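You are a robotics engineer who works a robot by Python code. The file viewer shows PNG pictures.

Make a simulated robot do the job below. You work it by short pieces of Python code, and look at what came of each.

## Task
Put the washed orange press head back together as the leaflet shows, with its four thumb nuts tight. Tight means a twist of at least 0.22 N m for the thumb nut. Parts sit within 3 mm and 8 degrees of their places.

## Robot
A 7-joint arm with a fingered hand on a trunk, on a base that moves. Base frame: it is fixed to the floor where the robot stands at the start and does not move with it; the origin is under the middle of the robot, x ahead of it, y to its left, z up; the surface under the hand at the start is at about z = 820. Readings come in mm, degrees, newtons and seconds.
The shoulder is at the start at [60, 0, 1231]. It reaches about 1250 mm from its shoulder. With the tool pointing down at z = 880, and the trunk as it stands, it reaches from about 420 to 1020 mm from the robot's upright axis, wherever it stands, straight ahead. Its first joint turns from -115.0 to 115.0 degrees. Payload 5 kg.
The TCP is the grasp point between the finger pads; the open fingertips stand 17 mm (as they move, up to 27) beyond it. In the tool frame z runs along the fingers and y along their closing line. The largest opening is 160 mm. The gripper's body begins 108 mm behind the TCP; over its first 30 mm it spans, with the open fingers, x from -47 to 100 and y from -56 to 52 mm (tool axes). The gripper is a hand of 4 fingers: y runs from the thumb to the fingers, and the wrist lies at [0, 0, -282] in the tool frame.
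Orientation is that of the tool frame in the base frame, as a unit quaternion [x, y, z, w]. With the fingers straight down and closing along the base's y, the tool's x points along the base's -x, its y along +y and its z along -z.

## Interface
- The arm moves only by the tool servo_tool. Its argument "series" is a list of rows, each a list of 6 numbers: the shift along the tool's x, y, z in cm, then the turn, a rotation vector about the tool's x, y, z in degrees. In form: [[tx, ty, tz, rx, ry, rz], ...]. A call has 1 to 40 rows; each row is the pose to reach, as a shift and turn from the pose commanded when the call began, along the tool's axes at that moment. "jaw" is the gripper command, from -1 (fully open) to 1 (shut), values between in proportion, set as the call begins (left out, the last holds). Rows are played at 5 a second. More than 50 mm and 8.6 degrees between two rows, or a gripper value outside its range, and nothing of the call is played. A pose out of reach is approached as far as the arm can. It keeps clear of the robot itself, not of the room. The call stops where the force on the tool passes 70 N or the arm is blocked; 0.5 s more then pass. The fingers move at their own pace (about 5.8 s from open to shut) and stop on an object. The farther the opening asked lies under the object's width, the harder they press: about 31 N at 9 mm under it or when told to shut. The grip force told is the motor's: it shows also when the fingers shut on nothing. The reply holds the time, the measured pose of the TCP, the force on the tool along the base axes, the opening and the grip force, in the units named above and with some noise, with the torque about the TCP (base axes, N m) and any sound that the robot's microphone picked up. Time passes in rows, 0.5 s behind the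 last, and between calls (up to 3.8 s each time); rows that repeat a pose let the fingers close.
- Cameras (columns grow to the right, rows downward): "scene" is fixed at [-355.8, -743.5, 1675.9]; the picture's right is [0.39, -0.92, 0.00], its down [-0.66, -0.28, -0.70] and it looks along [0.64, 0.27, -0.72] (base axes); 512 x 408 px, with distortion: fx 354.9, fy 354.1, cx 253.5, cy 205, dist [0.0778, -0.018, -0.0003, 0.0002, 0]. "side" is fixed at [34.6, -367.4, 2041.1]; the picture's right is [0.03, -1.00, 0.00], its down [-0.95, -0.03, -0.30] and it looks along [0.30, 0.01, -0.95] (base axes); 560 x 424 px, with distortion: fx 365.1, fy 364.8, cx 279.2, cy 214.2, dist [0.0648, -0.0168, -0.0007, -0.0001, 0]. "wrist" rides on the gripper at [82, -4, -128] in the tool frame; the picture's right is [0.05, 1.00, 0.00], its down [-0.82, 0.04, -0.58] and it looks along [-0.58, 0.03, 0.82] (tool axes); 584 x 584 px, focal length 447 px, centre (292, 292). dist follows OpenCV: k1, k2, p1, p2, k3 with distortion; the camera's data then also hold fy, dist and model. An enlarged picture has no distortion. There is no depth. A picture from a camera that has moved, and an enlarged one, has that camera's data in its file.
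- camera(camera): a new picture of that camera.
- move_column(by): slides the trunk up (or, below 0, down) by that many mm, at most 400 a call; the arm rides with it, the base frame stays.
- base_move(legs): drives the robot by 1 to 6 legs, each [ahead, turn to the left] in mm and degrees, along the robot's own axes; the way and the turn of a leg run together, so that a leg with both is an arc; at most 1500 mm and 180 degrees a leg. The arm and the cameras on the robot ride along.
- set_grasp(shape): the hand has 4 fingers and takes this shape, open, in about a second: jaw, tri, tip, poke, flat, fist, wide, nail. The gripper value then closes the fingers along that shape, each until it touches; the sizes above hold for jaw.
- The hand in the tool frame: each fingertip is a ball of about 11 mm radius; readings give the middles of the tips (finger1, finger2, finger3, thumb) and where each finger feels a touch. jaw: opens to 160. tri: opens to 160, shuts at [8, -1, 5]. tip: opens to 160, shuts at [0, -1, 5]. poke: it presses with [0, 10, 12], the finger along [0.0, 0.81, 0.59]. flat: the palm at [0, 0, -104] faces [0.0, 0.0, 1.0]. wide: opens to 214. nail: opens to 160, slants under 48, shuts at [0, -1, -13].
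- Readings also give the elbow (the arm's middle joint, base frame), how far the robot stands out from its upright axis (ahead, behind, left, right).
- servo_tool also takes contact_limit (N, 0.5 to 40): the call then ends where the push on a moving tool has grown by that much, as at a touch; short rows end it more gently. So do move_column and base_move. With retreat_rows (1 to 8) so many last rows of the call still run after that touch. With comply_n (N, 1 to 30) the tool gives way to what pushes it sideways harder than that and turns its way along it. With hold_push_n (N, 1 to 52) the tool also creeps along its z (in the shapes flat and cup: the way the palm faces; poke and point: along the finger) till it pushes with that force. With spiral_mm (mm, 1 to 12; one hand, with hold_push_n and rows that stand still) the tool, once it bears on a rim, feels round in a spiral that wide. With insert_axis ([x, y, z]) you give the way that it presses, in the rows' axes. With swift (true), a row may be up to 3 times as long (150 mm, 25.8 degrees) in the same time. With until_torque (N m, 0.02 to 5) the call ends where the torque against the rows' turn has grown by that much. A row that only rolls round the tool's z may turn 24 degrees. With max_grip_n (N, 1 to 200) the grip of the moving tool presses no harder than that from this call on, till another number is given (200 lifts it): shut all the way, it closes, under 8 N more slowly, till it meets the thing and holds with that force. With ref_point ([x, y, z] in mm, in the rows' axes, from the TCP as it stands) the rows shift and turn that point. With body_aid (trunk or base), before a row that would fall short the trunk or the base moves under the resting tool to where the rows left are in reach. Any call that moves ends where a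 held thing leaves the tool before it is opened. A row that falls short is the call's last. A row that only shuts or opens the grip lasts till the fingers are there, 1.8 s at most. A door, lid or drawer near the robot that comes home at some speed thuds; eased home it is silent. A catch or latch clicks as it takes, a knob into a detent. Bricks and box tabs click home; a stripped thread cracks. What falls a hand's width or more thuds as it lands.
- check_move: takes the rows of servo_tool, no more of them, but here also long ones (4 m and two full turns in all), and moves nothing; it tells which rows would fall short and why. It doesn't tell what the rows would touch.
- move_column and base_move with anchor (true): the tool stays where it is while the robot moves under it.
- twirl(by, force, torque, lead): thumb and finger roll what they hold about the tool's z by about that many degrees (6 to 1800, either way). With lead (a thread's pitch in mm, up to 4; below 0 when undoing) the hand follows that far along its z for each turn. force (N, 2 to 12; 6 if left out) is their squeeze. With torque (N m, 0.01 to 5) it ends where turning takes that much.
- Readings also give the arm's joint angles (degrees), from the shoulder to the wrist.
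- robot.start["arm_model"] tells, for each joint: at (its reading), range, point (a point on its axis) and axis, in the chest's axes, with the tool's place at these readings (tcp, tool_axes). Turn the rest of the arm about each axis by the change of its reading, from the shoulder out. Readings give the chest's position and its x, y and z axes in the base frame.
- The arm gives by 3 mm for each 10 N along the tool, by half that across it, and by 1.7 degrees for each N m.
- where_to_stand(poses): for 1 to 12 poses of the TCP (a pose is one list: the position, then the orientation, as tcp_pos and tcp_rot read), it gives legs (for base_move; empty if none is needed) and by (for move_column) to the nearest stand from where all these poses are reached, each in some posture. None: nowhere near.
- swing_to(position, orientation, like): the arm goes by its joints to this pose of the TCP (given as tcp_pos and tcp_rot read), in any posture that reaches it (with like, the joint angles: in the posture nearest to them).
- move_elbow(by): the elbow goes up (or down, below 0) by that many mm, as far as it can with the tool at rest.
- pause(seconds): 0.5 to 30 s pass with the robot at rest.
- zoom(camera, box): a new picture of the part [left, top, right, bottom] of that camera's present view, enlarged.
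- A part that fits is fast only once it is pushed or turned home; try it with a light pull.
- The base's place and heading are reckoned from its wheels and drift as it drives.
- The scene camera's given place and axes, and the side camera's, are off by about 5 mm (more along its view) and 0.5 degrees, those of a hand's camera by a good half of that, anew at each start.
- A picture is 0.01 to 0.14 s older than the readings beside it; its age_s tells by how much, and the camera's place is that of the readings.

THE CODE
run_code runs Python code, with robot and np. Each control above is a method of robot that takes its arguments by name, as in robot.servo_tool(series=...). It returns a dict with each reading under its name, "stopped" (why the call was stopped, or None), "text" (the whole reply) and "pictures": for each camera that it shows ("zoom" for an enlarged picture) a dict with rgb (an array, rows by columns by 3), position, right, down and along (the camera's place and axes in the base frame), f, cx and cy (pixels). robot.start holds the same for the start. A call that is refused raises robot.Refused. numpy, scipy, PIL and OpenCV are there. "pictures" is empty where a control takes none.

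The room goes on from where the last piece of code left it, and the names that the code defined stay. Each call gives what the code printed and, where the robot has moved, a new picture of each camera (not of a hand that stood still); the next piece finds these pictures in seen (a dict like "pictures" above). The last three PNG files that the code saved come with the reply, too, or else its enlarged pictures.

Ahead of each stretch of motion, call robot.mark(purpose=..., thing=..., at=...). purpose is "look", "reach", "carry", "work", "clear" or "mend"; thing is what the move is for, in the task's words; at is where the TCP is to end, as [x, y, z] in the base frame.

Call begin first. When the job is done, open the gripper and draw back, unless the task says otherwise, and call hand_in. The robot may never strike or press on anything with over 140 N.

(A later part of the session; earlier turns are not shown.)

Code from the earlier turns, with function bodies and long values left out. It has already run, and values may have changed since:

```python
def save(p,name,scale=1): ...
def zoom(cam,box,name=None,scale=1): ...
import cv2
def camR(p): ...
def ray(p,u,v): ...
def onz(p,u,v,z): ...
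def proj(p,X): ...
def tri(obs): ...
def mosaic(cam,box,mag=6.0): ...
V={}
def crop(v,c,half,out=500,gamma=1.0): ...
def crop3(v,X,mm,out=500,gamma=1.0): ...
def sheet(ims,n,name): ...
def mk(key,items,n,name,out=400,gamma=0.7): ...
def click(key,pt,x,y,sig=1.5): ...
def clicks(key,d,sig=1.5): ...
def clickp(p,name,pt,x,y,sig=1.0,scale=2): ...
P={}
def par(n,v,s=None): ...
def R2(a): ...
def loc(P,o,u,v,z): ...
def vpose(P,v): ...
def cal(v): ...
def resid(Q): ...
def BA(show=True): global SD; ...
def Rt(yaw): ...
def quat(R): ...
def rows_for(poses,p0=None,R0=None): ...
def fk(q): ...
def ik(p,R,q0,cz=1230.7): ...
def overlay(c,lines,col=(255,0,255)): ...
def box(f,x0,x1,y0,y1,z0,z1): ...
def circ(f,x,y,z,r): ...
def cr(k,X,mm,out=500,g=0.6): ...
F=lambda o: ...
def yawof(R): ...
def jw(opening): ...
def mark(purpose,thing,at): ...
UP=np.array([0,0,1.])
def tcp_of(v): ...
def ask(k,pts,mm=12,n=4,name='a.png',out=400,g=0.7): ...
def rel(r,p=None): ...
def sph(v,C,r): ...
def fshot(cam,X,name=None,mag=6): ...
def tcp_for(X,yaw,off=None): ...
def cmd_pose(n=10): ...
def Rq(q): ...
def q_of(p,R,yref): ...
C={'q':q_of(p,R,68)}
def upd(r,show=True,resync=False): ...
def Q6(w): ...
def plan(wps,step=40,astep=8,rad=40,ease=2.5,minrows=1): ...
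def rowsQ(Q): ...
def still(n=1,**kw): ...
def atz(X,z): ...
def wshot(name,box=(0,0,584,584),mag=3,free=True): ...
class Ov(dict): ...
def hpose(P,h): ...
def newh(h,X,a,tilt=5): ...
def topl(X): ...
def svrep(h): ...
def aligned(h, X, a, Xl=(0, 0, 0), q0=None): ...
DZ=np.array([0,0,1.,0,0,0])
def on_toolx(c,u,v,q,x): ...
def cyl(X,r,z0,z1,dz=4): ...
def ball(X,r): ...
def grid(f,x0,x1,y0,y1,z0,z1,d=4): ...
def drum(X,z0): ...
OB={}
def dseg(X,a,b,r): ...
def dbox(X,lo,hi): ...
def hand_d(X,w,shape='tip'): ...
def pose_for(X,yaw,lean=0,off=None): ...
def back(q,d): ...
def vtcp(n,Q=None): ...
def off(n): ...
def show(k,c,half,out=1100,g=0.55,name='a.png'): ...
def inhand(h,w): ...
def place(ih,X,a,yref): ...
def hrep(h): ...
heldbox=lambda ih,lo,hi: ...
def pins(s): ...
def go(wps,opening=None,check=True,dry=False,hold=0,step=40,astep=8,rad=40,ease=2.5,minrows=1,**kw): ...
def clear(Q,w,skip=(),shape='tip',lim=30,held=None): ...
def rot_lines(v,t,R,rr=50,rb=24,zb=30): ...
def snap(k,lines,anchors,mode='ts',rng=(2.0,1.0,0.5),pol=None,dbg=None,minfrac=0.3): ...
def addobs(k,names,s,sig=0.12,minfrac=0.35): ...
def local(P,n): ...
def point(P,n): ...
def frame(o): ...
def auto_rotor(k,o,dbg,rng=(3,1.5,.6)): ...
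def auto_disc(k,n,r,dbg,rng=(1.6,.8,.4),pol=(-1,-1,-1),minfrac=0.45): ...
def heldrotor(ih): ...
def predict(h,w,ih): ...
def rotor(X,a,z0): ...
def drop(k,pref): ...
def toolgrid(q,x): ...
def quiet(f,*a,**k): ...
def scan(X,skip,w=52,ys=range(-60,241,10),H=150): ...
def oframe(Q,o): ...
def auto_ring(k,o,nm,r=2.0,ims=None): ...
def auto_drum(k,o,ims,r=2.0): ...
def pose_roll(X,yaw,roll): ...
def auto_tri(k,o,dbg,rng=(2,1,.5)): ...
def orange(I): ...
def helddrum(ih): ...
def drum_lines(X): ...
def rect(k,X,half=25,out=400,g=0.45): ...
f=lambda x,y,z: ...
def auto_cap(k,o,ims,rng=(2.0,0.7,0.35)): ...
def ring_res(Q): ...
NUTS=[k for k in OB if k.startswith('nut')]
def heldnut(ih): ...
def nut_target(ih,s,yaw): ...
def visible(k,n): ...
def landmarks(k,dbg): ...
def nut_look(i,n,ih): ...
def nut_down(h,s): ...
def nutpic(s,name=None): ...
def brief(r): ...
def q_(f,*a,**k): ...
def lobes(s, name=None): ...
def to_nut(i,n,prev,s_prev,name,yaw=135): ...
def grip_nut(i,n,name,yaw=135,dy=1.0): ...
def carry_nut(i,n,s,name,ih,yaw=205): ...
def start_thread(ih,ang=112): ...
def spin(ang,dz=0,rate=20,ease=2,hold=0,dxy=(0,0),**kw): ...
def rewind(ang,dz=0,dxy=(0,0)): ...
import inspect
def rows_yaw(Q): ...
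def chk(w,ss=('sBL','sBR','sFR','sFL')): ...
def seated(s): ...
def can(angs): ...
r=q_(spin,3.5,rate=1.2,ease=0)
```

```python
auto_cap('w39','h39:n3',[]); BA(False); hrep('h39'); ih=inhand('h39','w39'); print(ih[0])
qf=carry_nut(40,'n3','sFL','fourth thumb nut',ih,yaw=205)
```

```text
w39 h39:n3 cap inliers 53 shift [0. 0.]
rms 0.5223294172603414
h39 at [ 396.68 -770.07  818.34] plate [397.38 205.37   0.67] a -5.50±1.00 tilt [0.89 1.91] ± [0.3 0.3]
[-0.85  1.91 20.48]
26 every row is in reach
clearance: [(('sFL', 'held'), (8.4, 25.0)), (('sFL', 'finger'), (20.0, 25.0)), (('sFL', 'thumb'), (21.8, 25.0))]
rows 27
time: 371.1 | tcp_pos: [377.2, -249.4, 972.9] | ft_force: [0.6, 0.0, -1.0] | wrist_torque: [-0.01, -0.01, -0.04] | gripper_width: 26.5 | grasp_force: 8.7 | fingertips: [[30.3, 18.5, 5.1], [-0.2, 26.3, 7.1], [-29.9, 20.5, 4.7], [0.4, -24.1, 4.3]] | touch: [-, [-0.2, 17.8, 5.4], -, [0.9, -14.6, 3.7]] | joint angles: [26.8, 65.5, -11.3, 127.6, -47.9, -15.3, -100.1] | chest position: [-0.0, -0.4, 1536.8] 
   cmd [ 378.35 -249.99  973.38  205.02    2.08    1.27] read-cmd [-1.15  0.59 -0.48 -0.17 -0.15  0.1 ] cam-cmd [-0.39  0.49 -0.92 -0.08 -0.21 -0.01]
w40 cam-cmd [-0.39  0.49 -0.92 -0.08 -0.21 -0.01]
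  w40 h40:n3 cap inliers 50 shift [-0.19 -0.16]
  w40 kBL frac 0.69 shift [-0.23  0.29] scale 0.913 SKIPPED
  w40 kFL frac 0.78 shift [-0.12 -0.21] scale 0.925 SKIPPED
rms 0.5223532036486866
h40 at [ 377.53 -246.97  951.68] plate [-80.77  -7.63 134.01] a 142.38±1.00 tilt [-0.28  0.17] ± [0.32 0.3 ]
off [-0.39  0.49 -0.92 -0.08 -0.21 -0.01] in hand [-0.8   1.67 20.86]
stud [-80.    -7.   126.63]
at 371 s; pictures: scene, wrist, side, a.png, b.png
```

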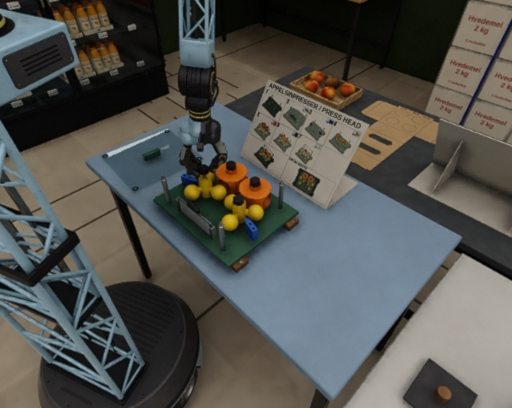

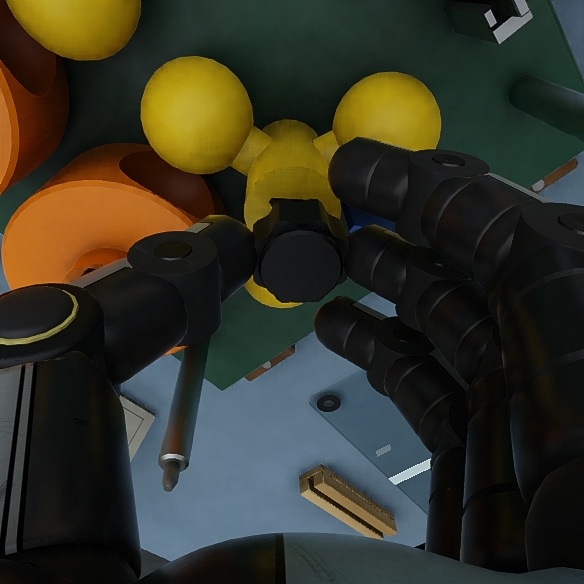

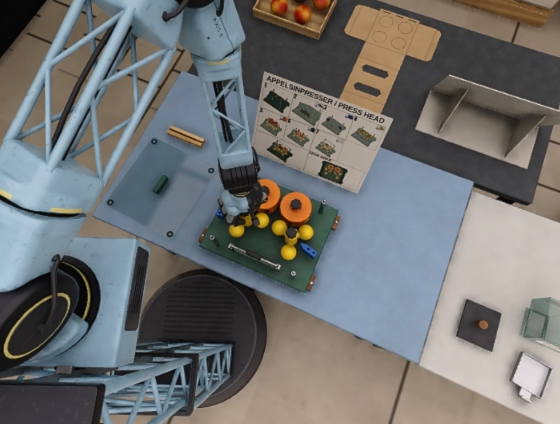

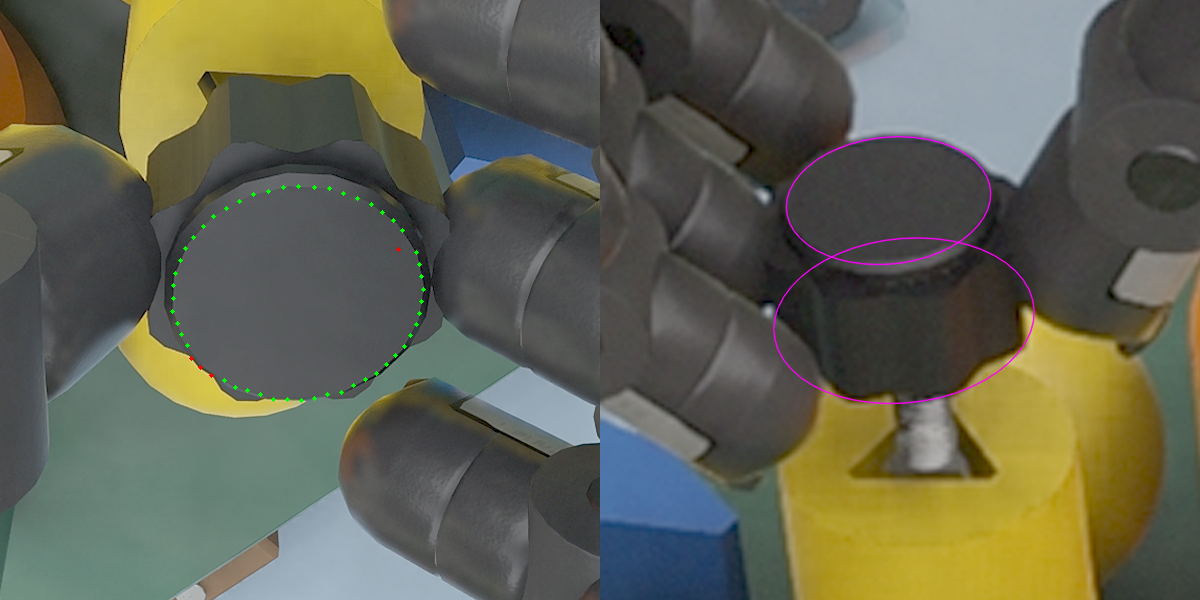

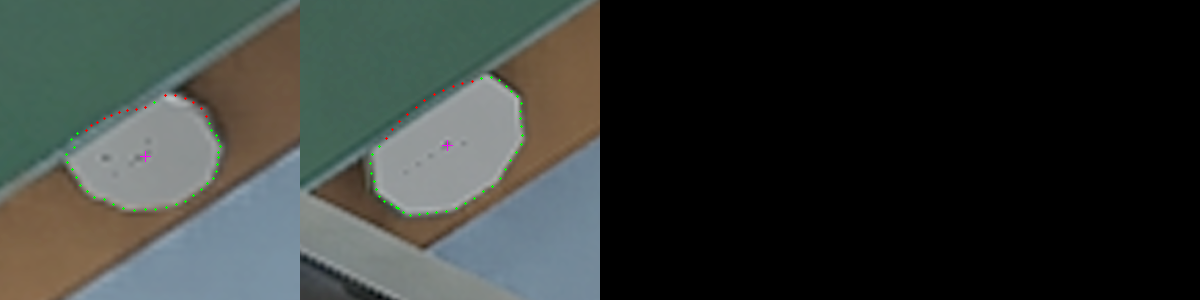

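```python
mark('carry','fourth thumb nut',C['q'][:3]-UP*17); nut_down('h40','sFL')
ih=inhand('h40','w40'); nut_look(41,'n3',ih); print(can([400]))
```

```text
correction [ 0.29 -0.98 -7.38]
rows 9
time: 373.5 | tcp_pos: [377.7, -250.2, 955.5] | ft_force: [-1.8, 0.7, -1.3] | wrist_torque: [0.0, 0.02, 0.02] | gripper_width: 25.9 | grasp_force: 8.9 | fingertips: [[30.3, 18.5, 5.1], [-0.4, 27.1, 7.7], [-29.8, 19.8, 4.5], [0.4, -24.1, 4.3]] | touch: [-, [0.0, 18.3, 6.0], -, [1.3, -13.5, 3.6]] | joint angles: [26.3, 67.7, -11.7, 126.1, -47.3, -16.2, -100.0] | chest position: [-0.3, -0.6, 1536.7] | stopped in row 9: the force on the tool changed by as much as was asked; the commanded pose now lies on the row's line, as far along as the tool got 
   cmd [ 379.   -250.94  956.38  205.08    2.09    1.4 ] read-cmd [-1.3   0.74 -0.88 -0.24 -0.16 -0.04] cam-cmd [ 0.22  1.39 -1.09 -0.12 -0.07  0.  ]
   on line [ 378.64 -250.97  956.37  205.02    2.08    1.27]
sunk 9.617992288490768
w41 cam-cmd [ 0.57  1.42 -1.09 -0.06 -0.07  0.14]
  w41 h41:n3 cap inliers 47 shift [ 0.3 -0.2]
  w41 kBL frac 0.65 shift [1.11 0.44] scale 0.909 SKIPPED
  w41 kFL frac 0.37 shift [0.75 1.08] scale 0.928 SKIPPED
rms 0.5223801324303708
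h41 at [ 378.48 -246.83  934.43] plate [-81.25  -6.81 116.76] a 142.39±1.00 tilt [-0.16 -0.14] ± [0.33 0.32]
off [ 0.57  1.42 -1.09 -0.06 -0.07  0.14] in hand [-0.63  1.89 20.95]
(True, 'every row is in reach')
at 374 s; pictures: scene, wrist, side, a.png, b.png
```

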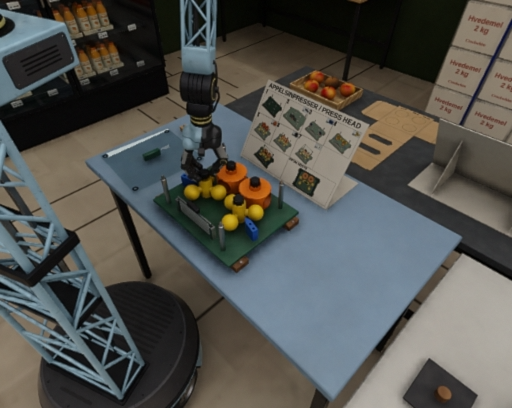

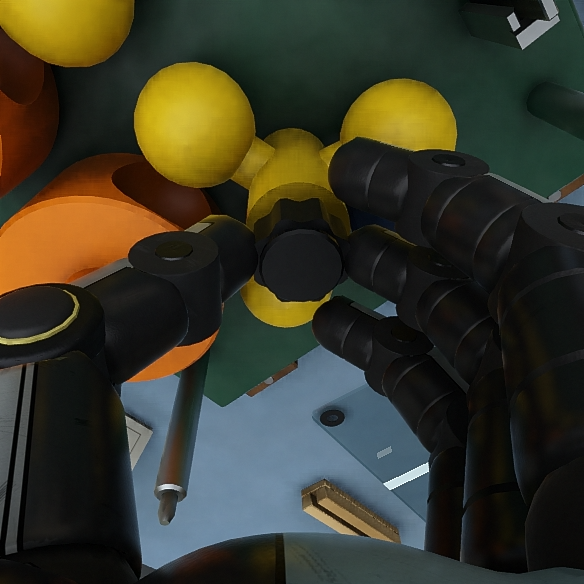

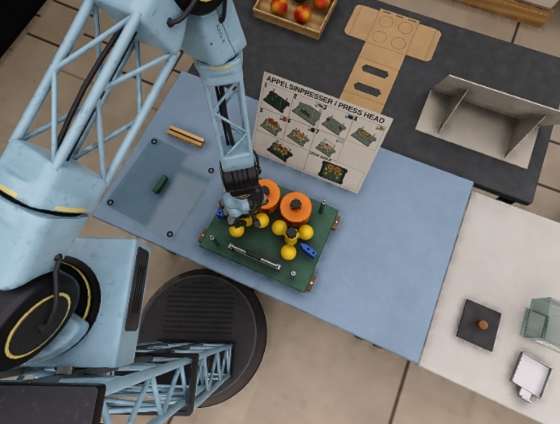

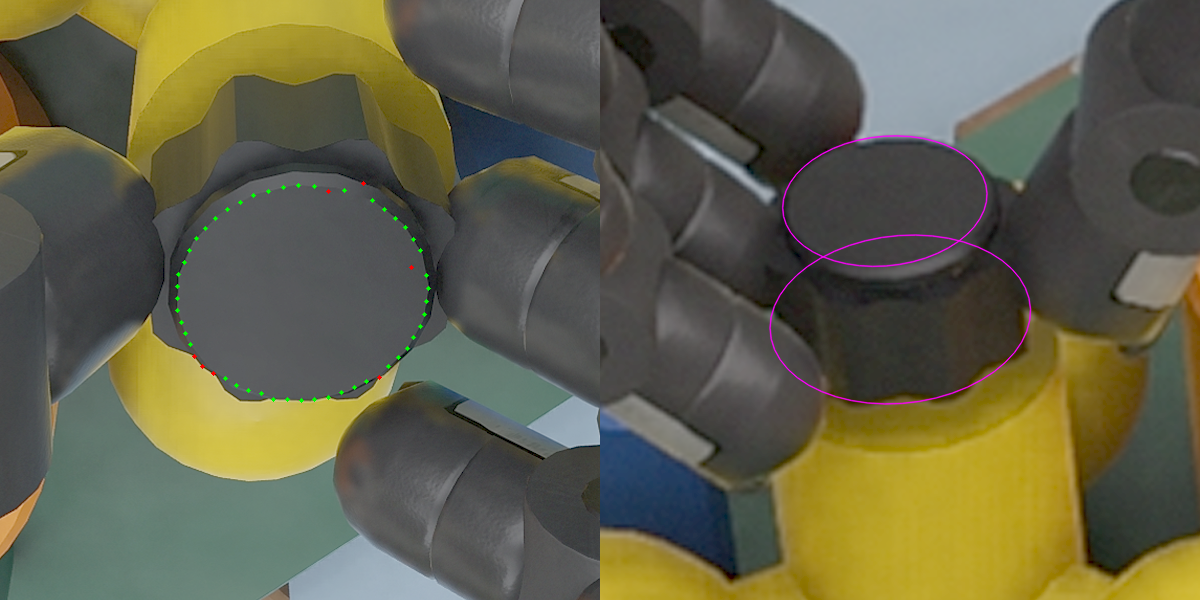

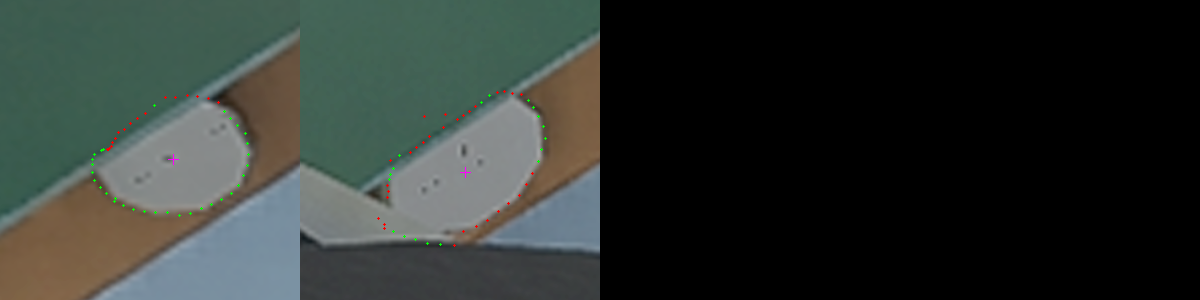

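```python
mark('work','fourth thumb nut',C['q'][:3]-UP*5); r=q_(start_thread,inhand('h41','w41'))
assert not r['stopped']
ok,t=can([288,-112]); print(t)
if ok:
    r=q_(spin,288,dz=1.0,until_torque=0.12)
print(C['q'],r['joint angles']); _=nutpic('sFL','a.png')
```

```text
start_thread ((array([-0.63,  1.89, 20.95]), array([[ 0.46,  0.89,  0.01],
       [ 0.89, -0.46,  0.05],
       [ 0.04, -0.01, -1.  ]])),) turned 112 z 955.3 time: 376.7 | ft_force: [-2.2, 2.3, 0.7] | wrist_torque: [0.02, 0.03, 0.08] | grasp_force: 9.0 | touch: [None, [-1.0, 17.4, 6.6], None, [0.9, -15.7, 3.7]] | stopped: None 
every row is in reach
spin (288,) turned 288 z 954.3 time: 380.3 | ft_force: [-3.2, -1.3, 2.0] | wrist_torque: [0.03, 0.01, 0.01] | grasp_force: 9.3 | touch: [None, [-0.7, 17.4, 7.1], None, [0.5, -14.9, 5.7]] | stopped: None 
[ 377.88 -248.21  954.29 -194.98   -0.12   -0.12] [96.6, 98.7, 52.3, 127.5, 58.0, -67.4, 145.7]
at 380 s; pictures: scene, wrist, side, a.png
```

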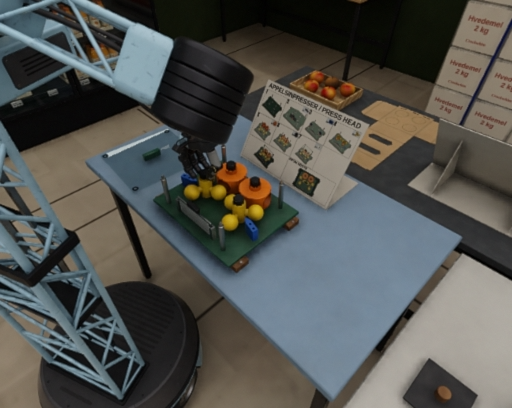

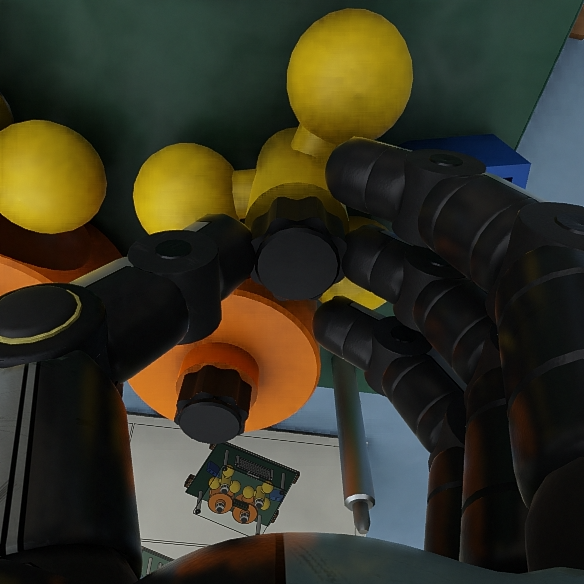

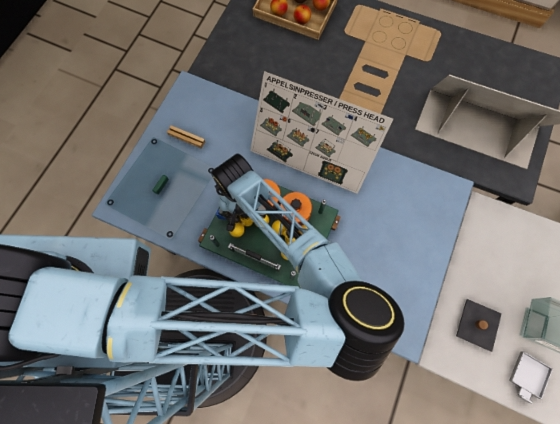

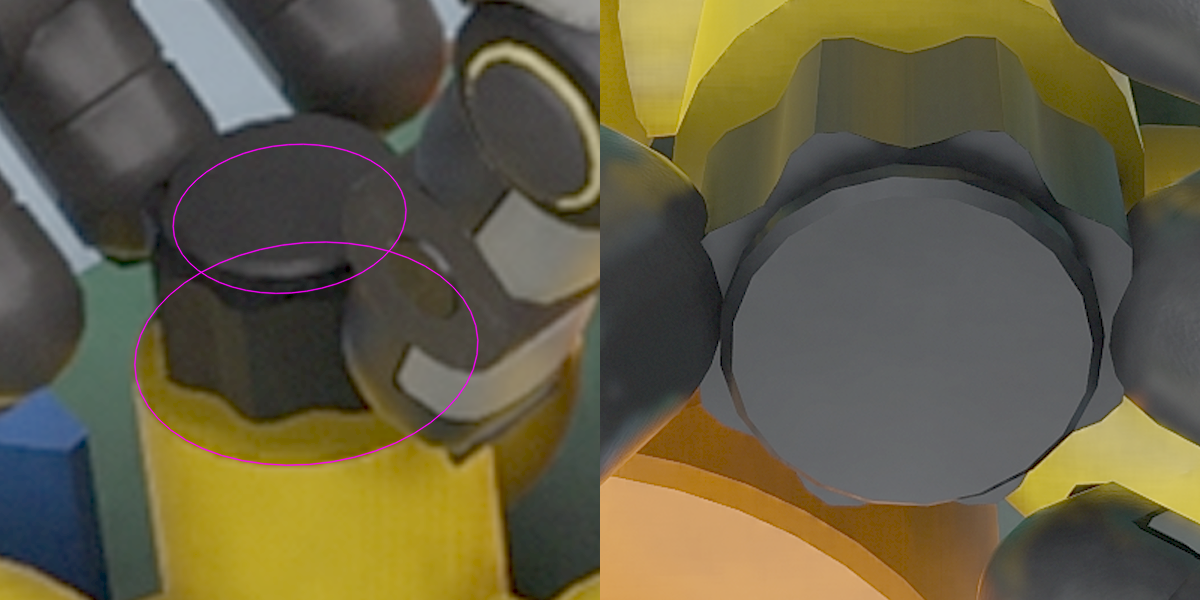

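```python
rewind(400,2,dxy=(-0.3,0)); q_(still,1,jaw=jw(20),max_grip_n=12)
r=q_(spin,400,dz=1.2,until_torque=0.12); assert not r['stopped']
rewind(400); q_(still,1,jaw=jw(20),max_grip_n=12)
r=q_(spin,400,dz=1.2,until_torque=0.12); ims=nutpic('sFL'); assert not r['stopped']
rewind(365,0.5); q_(still,1,jaw=jw(16),max_grip_n=22)
r=q_(spin,200,dz=0.5,rate=16,until_torque=0.12); ims+=nutpic('sFL')
sheet(ims,2,'a.png'); print(C['q'])
```

```text
still (1,) turned 0 z 954.3 time: 381.8 | ft_force: [0.1, -0.1, 0.3] | wrist_torque: [-0.01, 0.0, 0.01] | grasp_force: 0.0 | touch: None | stopped: None 
spin (-400,) turned -400 z 952.3 time: 386.1 | ft_force: [0.3, -0.5, -0.7] | wrist_torque: [0.0, 0.0, 0.02] | grasp_force: 0.0 | touch: None | stopped: None 
still (1,) turned 0 z 952.3 time: 387.4 | ft_force: [1.0, -3.8, -0.1] | wrist_torque: [0.05, 0.03, 0.03] | grasp_force: 11.8 | touch: [None, [-1.1, 17.3, 7.4], None, [1.9, -15.2, 4.5]] | stopped: None 
spin (400,) turned 400 z 951.1 time: 392.1 | ft_force: [-3.0, -2.3, 0.7] | wrist_torque: [0.06, 0.02, 0.02] | grasp_force: 12.1 | touch: [None, [-2.1, 18.2, 6.8], None, [0.3, -13.9, 4.0]] | stopped: None 
still (1,) turned 0 z 951.1 time: 393.6 | ft_force: [-0.1, 0.3, -0.1] | wrist_torque: [-0.05, 0.0, 0.01] | grasp_force: 0.0 | touch: None | stopped: None 
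spin (-400,) turned -400 z 951.1 time: 397.9 | ft_force: [-0.9, 0.1, 0.9] | wrist_torque: [0.04, 0.02, -0.01] | grasp_force: 0.0 | touch: None | stopped: None 
still (1,) turned 0 z 951.1 time: 399.2 | ft_force: [1.3, -2.1, -0.1] | wrist_torque: [0.05, -0.02, 0.02] | grasp_force: 12.1 | touch: [None, [-1.8, 17.3, 5.8], None, [2.3, -16.1, 3.1]] | stopped: None 
spin (400,) turned 400 z 949.9 time: 403.9 | ft_force: [-2.1, -3.5, -0.6] | wrist_torque: [0.01, -0.01, 0.04] | grasp_force: 12.3 | touch: [None, [-1.6, 17.5, 7.7], None, [2.2, -15.1, 4.7]] | stopped: None 
still (1,) turned 0 z 949.9 time: 405.6 | ft_force: [-0.3, -0.2, 0.0] | wrist_torque: [0.01, 0.02, 0.01] | grasp_force: 0.0 | touch: None | stopped: None 
spin (-365,) turned -365 z 949.4 time: 409.5 | ft_force: [-0.2, 0.1, 0.0] | wrist_torque: [-0.02, -0.05, 0.02] | grasp_force: 0.1 | touch: None | stopped: None 
still (1,) turned 0 z 949.4 time: 410.8 | ft_force: [-0.8, -5.7, -0.1] | wrist_torque: [0.09, -0.05, 0.03] | grasp_force: 21.9 | touch: [None, [-0.7, 19.1, 6.2], None, [1.1, -13.4, 2.9]] | stopped: None 
spin (200,) turned 200 z 948.9 time: 414.1 | ft_force: [1.4, 6.0, -0.1] | wrist_torque: [-0.01, 0.08, 0.05] | grasp_force: 18.8 | touch: [None, [-0.7, 19.1, 7.1], None, [1.4, -13.9, 3.5]] | stopped: None 
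[ 377.59 -248.22  948.89  -29.98   -0.12   -0.12]
at 414 s; pictures: scene, wrist, side, a.png
```

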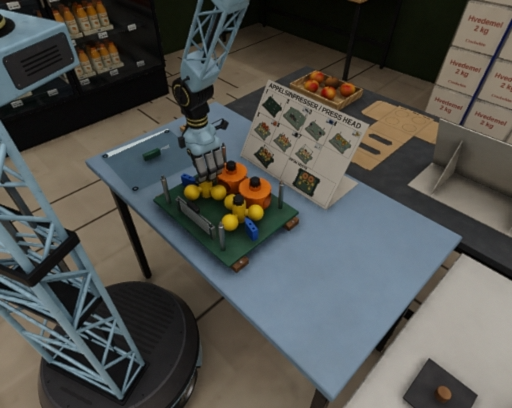

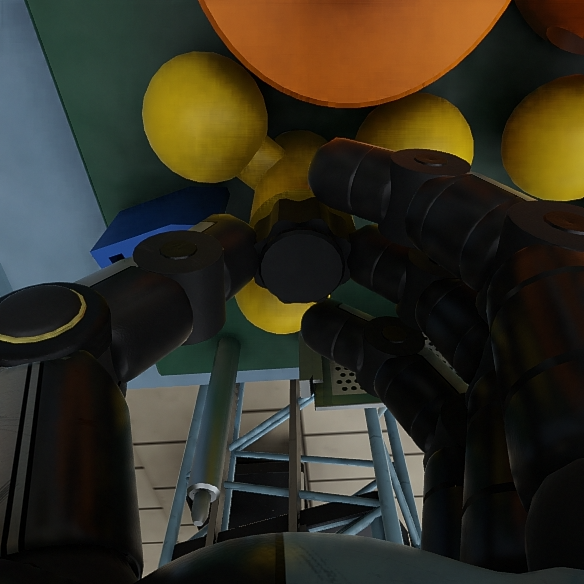

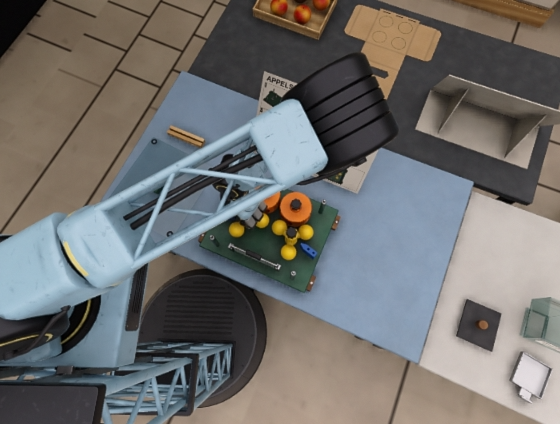

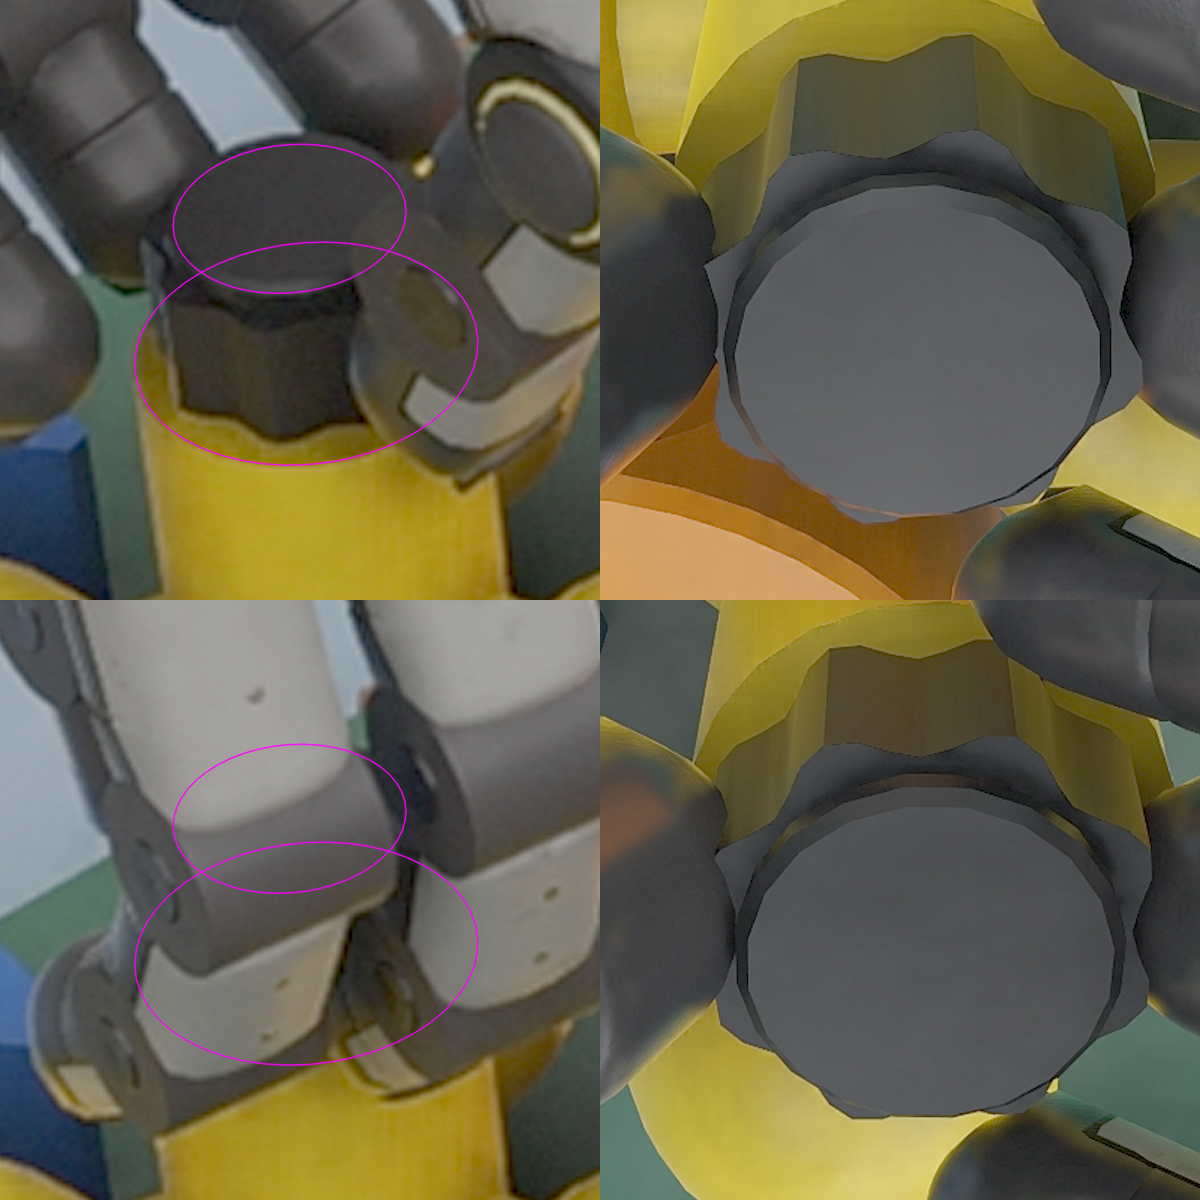

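```python
r=q_(spin,140,dz=0.4,rate=4.4,ease=0,until_torque=0.2); print(r['text']); print(C['q'])
```

```text
spin (140,) turned 70 z 948.5 time: 418.6 | ft_force: [2.1, 1.0, 0.4] | wrist_torque: [0.03, 0.09, 0.18] | grasp_force: 19.4 | touch: [None, [-1.0, 20.2, 7.1], None, [0.7, -13.6, 4.5]] | stopped: stopped in row 17: the torque grew by the amount asked; the commanded pose is now the measured one 
time: 418.6
tcp_pos: [379.6, -247.1, 948.7]
tcp_rot: [-0.645, 0.764, -0.001, -0.003]
ft_force: [2.1, 1.0, 0.4]
wrist_torque: [0.03, 0.09, 0.18]
gripper_width: 21.4
grasp_force: 19.4
shape: jaw
fingertips: [[29.5, 13.0, 3.3], [-0.3, 27.0, 6.3], [-30.5, 13.8, 3.1], [0.3, -22.9, 4.5]]
touch: [-, [-1.0, 20.2, 7.1], -, [0.7, -13.6, 4.5]]
joint angles: [80.8, 83.4, 39.3, 126.8, 59.5, -47.2, 64.9]
elbow: [165.6, -488.7, 1560.2]
joints allow a turn about the tool's z of: [120.0, -360.0]
trunk travel left (down, up): [-892.0, 98.0]
robot x, y, heading: [-0.5, 3.6, 0.1]
stands out: [460.0, 310.0, 350.0, 579.0]
chest position: [0.1, 0.6, 1537.0]
chest axes: [[1.0, -0.0001, -0.0001], [0.0001, 1.0, 0.0002], [0.0001, -0.0002, 1.0]]
stopped in row 17: the torque grew by the amount asked; the commanded pose is now the measured one
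[ 379.42 -248.27  948.54  -99.96   -0.4    -0.02]
at 419 s; pictures: scene, wrist, side
```

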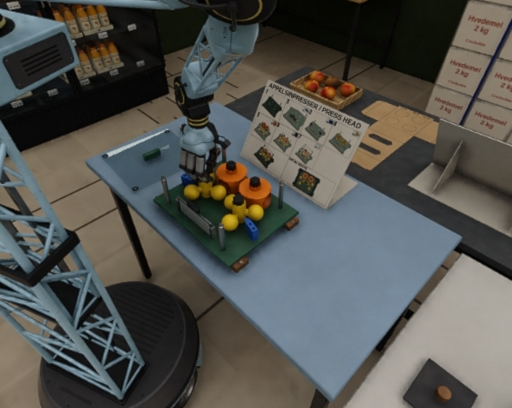

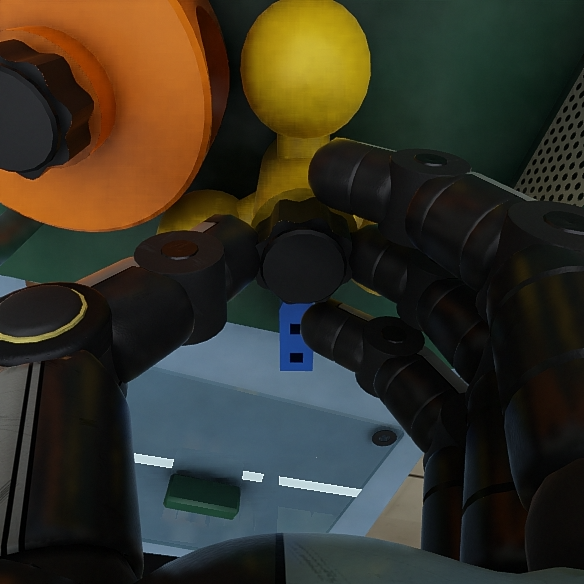

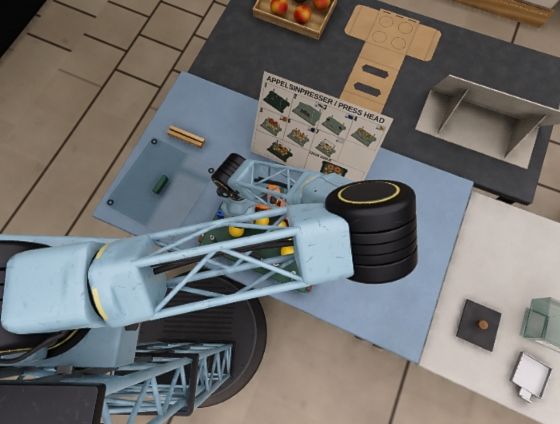

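```python
r=q_(spin,8,rate=1.5,ease=0); print(r['text'])
```

```text
spin (8,) turned 8 z 948.5 time: 420.3 | ft_force: [3.3, 0.6, 0.0] | wrist_torque: [0.01, 0.06, 0.35] | grasp_force: 14.9 | touch: [None, [-0.6, 20.2, 7.6], None, [2.3, -13.8, 3.9]] | stopped: None 
time: 420.3
tcp_pos: [379.3, -247.4, 948.8]
tcp_rot: [-0.591, 0.807, -0.002, -0.003]
ft_force: [3.3, 0.6, 0.0]
wrist_torque: [0.01, 0.06, 0.35]
gripper_width: 20.4
grasp_force: 14.9
shape: jaw
fingertips: [[29.0, 12.6, 3.9], [-0.3, 27.0, 6.3], [-30.1, 13.9, 4.2], [0.3, -22.9, 4.5]]
touch: [-, [-0.6, 20.2, 7.6], -, [2.3, -13.8, 3.9]]
joint angles: [82.2, 84.6, 40.5, 126.8, 59.7, -48.9, 71.4]
elbow: [155.1, -490.3, 1551.6]
joints allow a turn about the tool's z of: [120.0, -360.0]
trunk travel left (down, up): [-892.0, 98.0]
robot x, y, heading: [-0.4, 3.6, 0.1]
stands out: [459.0, 310.0, 350.0, 580.0]
chest position: [0.5, -0.4, 1537.2]
chest axes: [[1.0, 0.0, -0.0002], [0.0, 1.0, 0.0001], [0.0002, -0.0001, 1.0]]
at 420 s; pictures: scene, wrist, side
```

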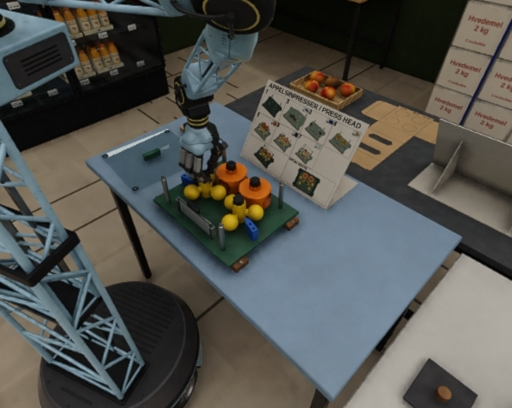

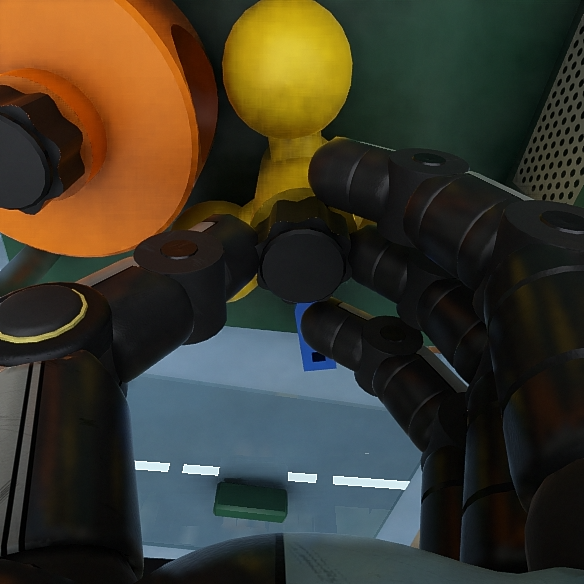

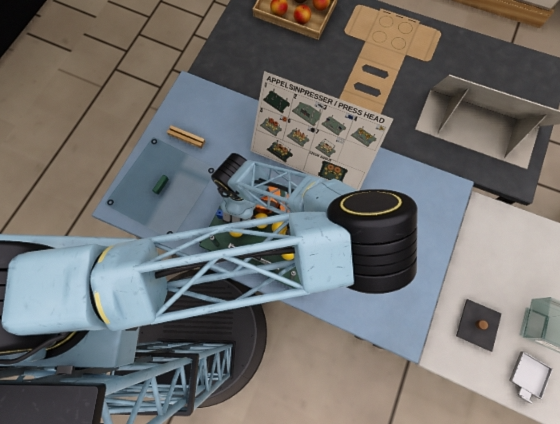

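```python
NUTS.remove('nutsFL'); OB.pop('n3'); seated('sFL')
a=robot.zoom(camera='side',box=[85,120,225,260])['pictures']['zoom']['rgb']
b=robot.zoom(camera='scene',box=[95,105,215,205])['pictures']['zoom']['rgb']
c=robot.zoom(camera='scene',box=[245,130,330,205])['pictures']['zoom']['rgb']
from PIL import Image
for im,n in [(a,'a.png'),(b,'b.png'),(c,'c.png')]: Image.fromarray(cv2.resize(im,None,fx=2,fy=2,interpolation=cv2.INTER_CUBIC)).save(n)
print({k:(round(P[k],2),round(SD[k],2)) for k in P if k.startswith('cv') or k.startswith('pl')})
```

```text
{'pl.x': (np.float64(354.47), np.float64(0.27)), 'pl.y': (np.float64(-324.75), np.float64(0.26)), 'pl.a': (np.float64(-111.91), np.float64(0.04)), 'cv.x': (np.float64(505.54), np.float64(0.41)), 'cv.y': (np.float64(66.6), np.float64(0.38)), 'cv.a': (np.float64(-26.23), np.float64(0.05))}
at 420 s; pictures: a.png, b.png, c.png
```

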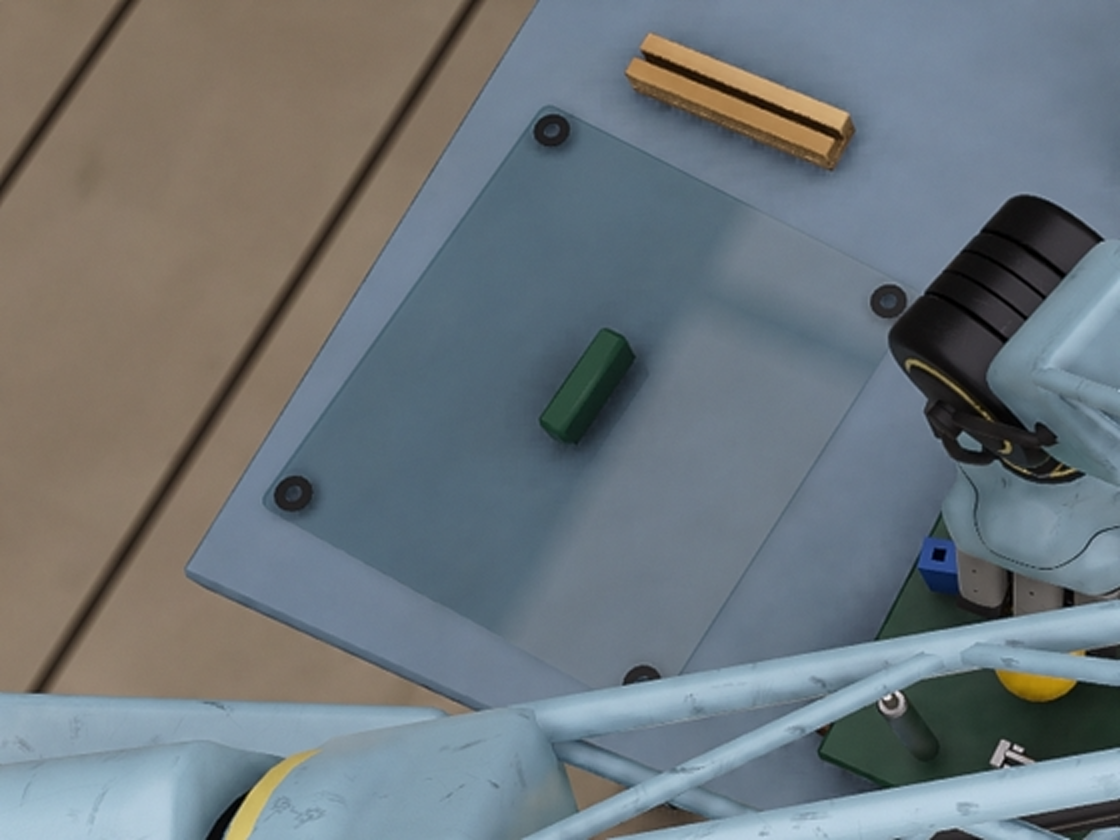

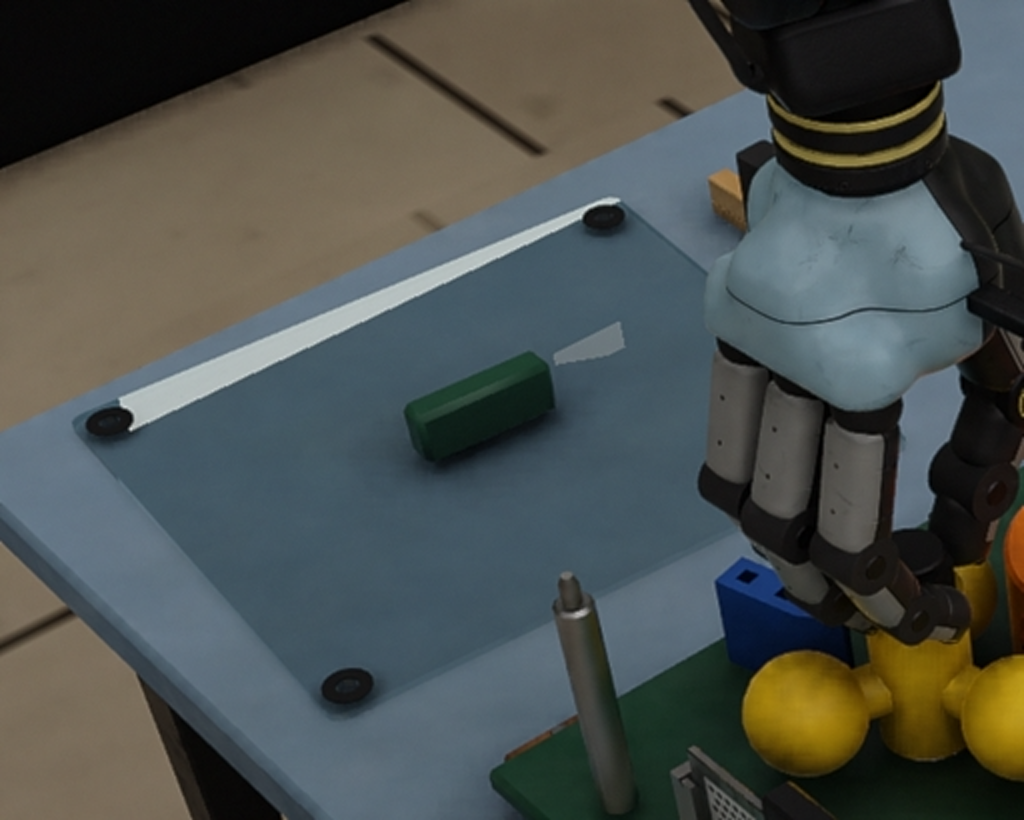

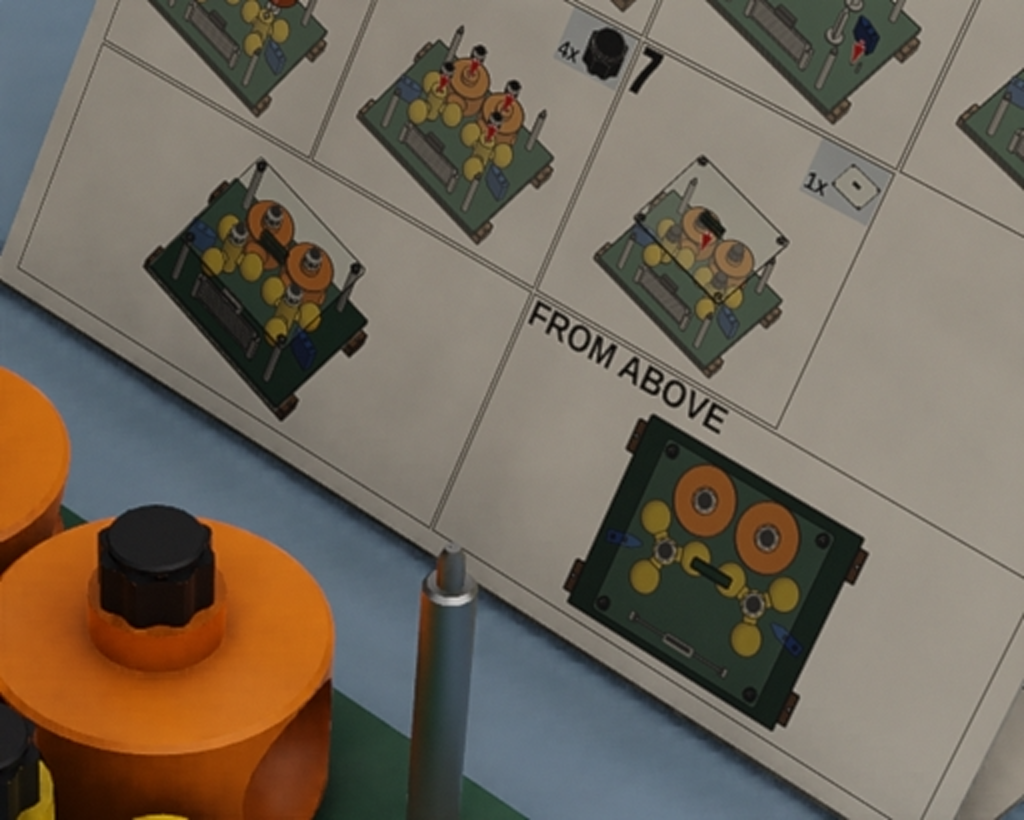

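```python
qg=pose_for(loc(P,'cv',0,0,21),P['cv.a'],off=[0,-1,5])-np.array([-0.3,0.3,-0.5,0,.1,.1]); q0=C['q'].copy()
wp=[np.r_[atz(q0,P['zt']+205),q0[3:]],np.r_[atz(qg,P['zt']+175),qg[3:]],qg+DZ*36]
Q=go(wp,dry=True,rad=[25,60]); m=clear(Q,50,['sFL','nutsFL'],shape='jaw'); assert m>6
mark('clear','fourth thumb nut',wp[0][:3]); q_(still,1,jaw=jw(44),max_grip_n=200)
mark('reach','clear cover',qg[:3]); go(wp,rad=[25,60],step=35,opening=44)
wshot('w42'); f=frame('cv'); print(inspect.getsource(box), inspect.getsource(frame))
```

```text
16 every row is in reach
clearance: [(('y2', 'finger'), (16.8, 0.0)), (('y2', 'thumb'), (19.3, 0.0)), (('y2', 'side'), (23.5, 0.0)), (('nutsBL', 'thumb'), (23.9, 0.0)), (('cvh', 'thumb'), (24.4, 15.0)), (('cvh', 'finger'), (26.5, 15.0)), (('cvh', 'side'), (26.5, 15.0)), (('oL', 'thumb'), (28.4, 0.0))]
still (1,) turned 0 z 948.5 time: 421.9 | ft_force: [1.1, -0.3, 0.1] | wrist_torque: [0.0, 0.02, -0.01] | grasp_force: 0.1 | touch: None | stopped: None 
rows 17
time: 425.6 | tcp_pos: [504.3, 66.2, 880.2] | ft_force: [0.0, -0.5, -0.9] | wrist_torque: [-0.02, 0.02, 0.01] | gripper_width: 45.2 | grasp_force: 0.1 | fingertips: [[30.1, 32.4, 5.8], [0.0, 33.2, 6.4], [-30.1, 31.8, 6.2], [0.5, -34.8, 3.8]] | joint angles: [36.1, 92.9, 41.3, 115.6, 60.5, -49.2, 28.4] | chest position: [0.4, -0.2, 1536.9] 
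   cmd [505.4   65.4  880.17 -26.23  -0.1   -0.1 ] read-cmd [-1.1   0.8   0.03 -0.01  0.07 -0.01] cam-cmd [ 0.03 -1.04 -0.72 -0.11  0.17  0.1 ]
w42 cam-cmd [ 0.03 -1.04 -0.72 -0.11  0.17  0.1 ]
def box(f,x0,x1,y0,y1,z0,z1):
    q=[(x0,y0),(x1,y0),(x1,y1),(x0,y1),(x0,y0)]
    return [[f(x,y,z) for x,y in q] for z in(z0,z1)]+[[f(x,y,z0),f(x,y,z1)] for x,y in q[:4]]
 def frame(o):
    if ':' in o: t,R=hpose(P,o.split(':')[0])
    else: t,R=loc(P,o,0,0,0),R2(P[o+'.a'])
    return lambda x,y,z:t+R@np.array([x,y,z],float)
at 426 s; pictures: scene, wrist, side, 1469_zoom.png, 1470_zoom.png, 1471_zoom.png
```

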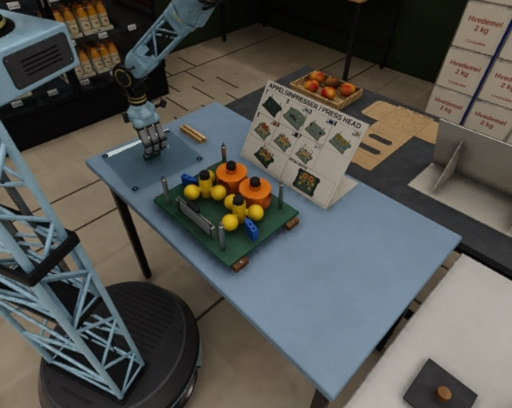

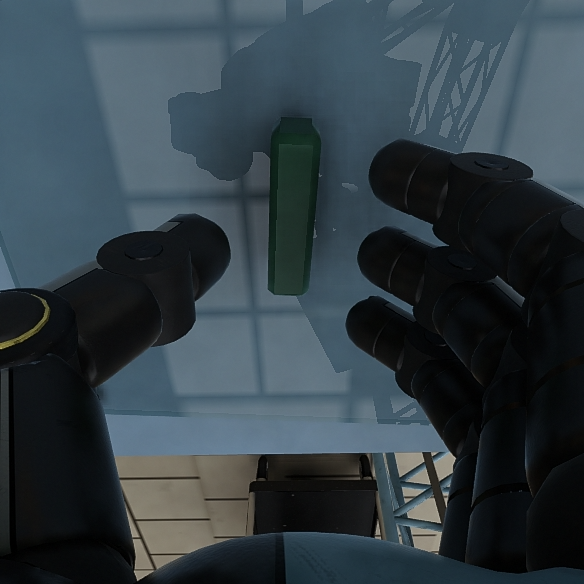

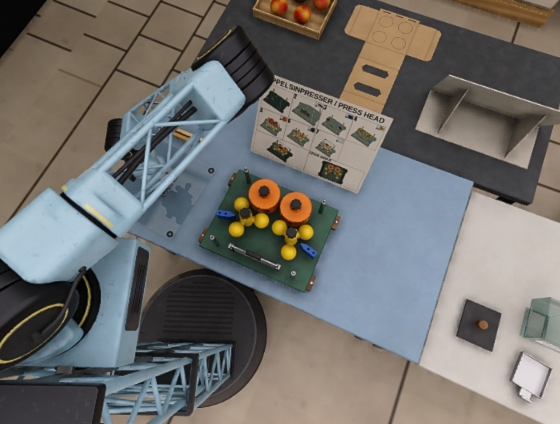

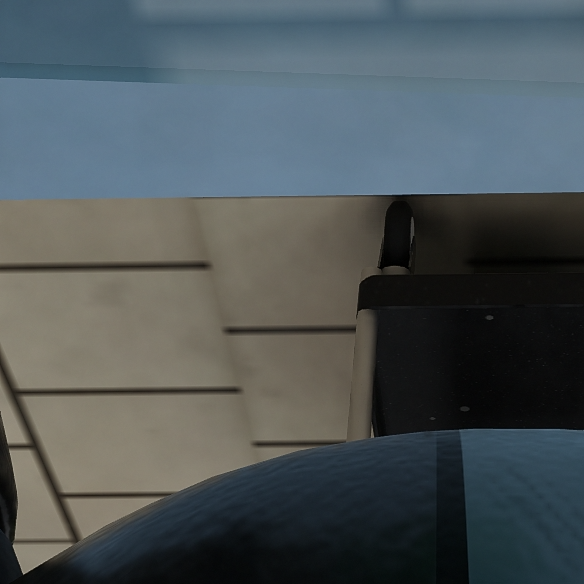

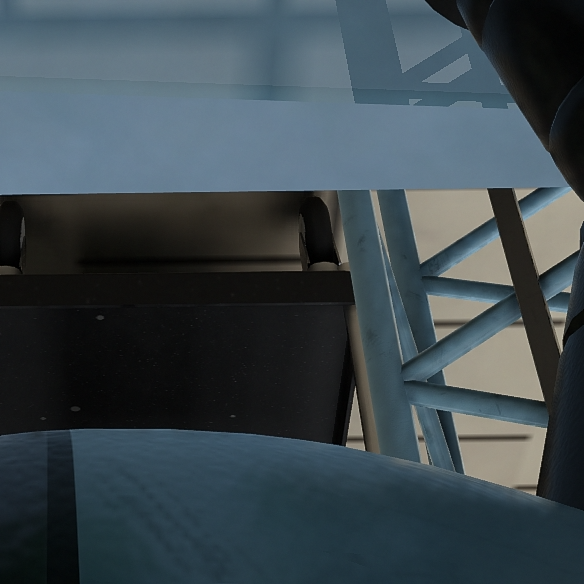

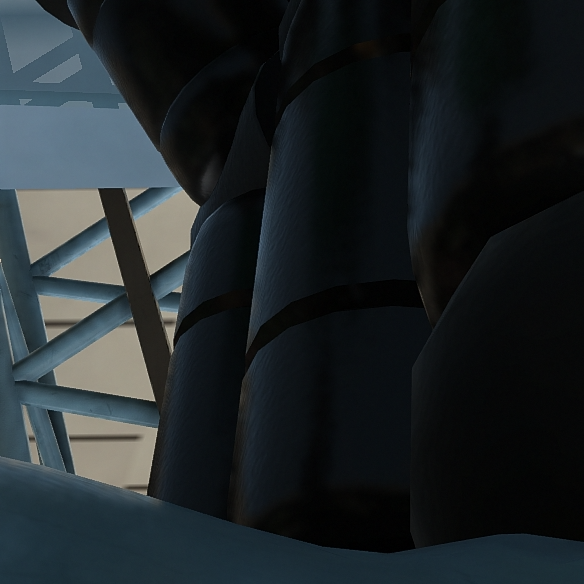

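```python
f=frame('cv'); X=f(0,0,20)
sheet([overlay(cr('w42',X,48,800,0.5),box(f,-34,34,-9,9,4,30)),overlay(cr(fshot('scene',X),X,60,800,0.5),box(f,-34,34,-9,9,4,30))],2,'a.png')
for cam,bx,n in [('side',[190,160,345,298],'sd42'),('scene',[145,135,305,278],'sc42')]:
    v=mosaic(cam,bx,6); v['R']=camR(v); v['name']=n; V[n]=v
X=loc(P,'pl',0,0,80)
Image.fromarray(cr('sd42',X,230,1100,0.7)['rgb']).save('b.png'); Image.fromarray(cr('sc42',X,240,1100,0.7)['rgb']).save('c.png')
```

```text
at 426 s; pictures: a.png, b.png, c.png
```

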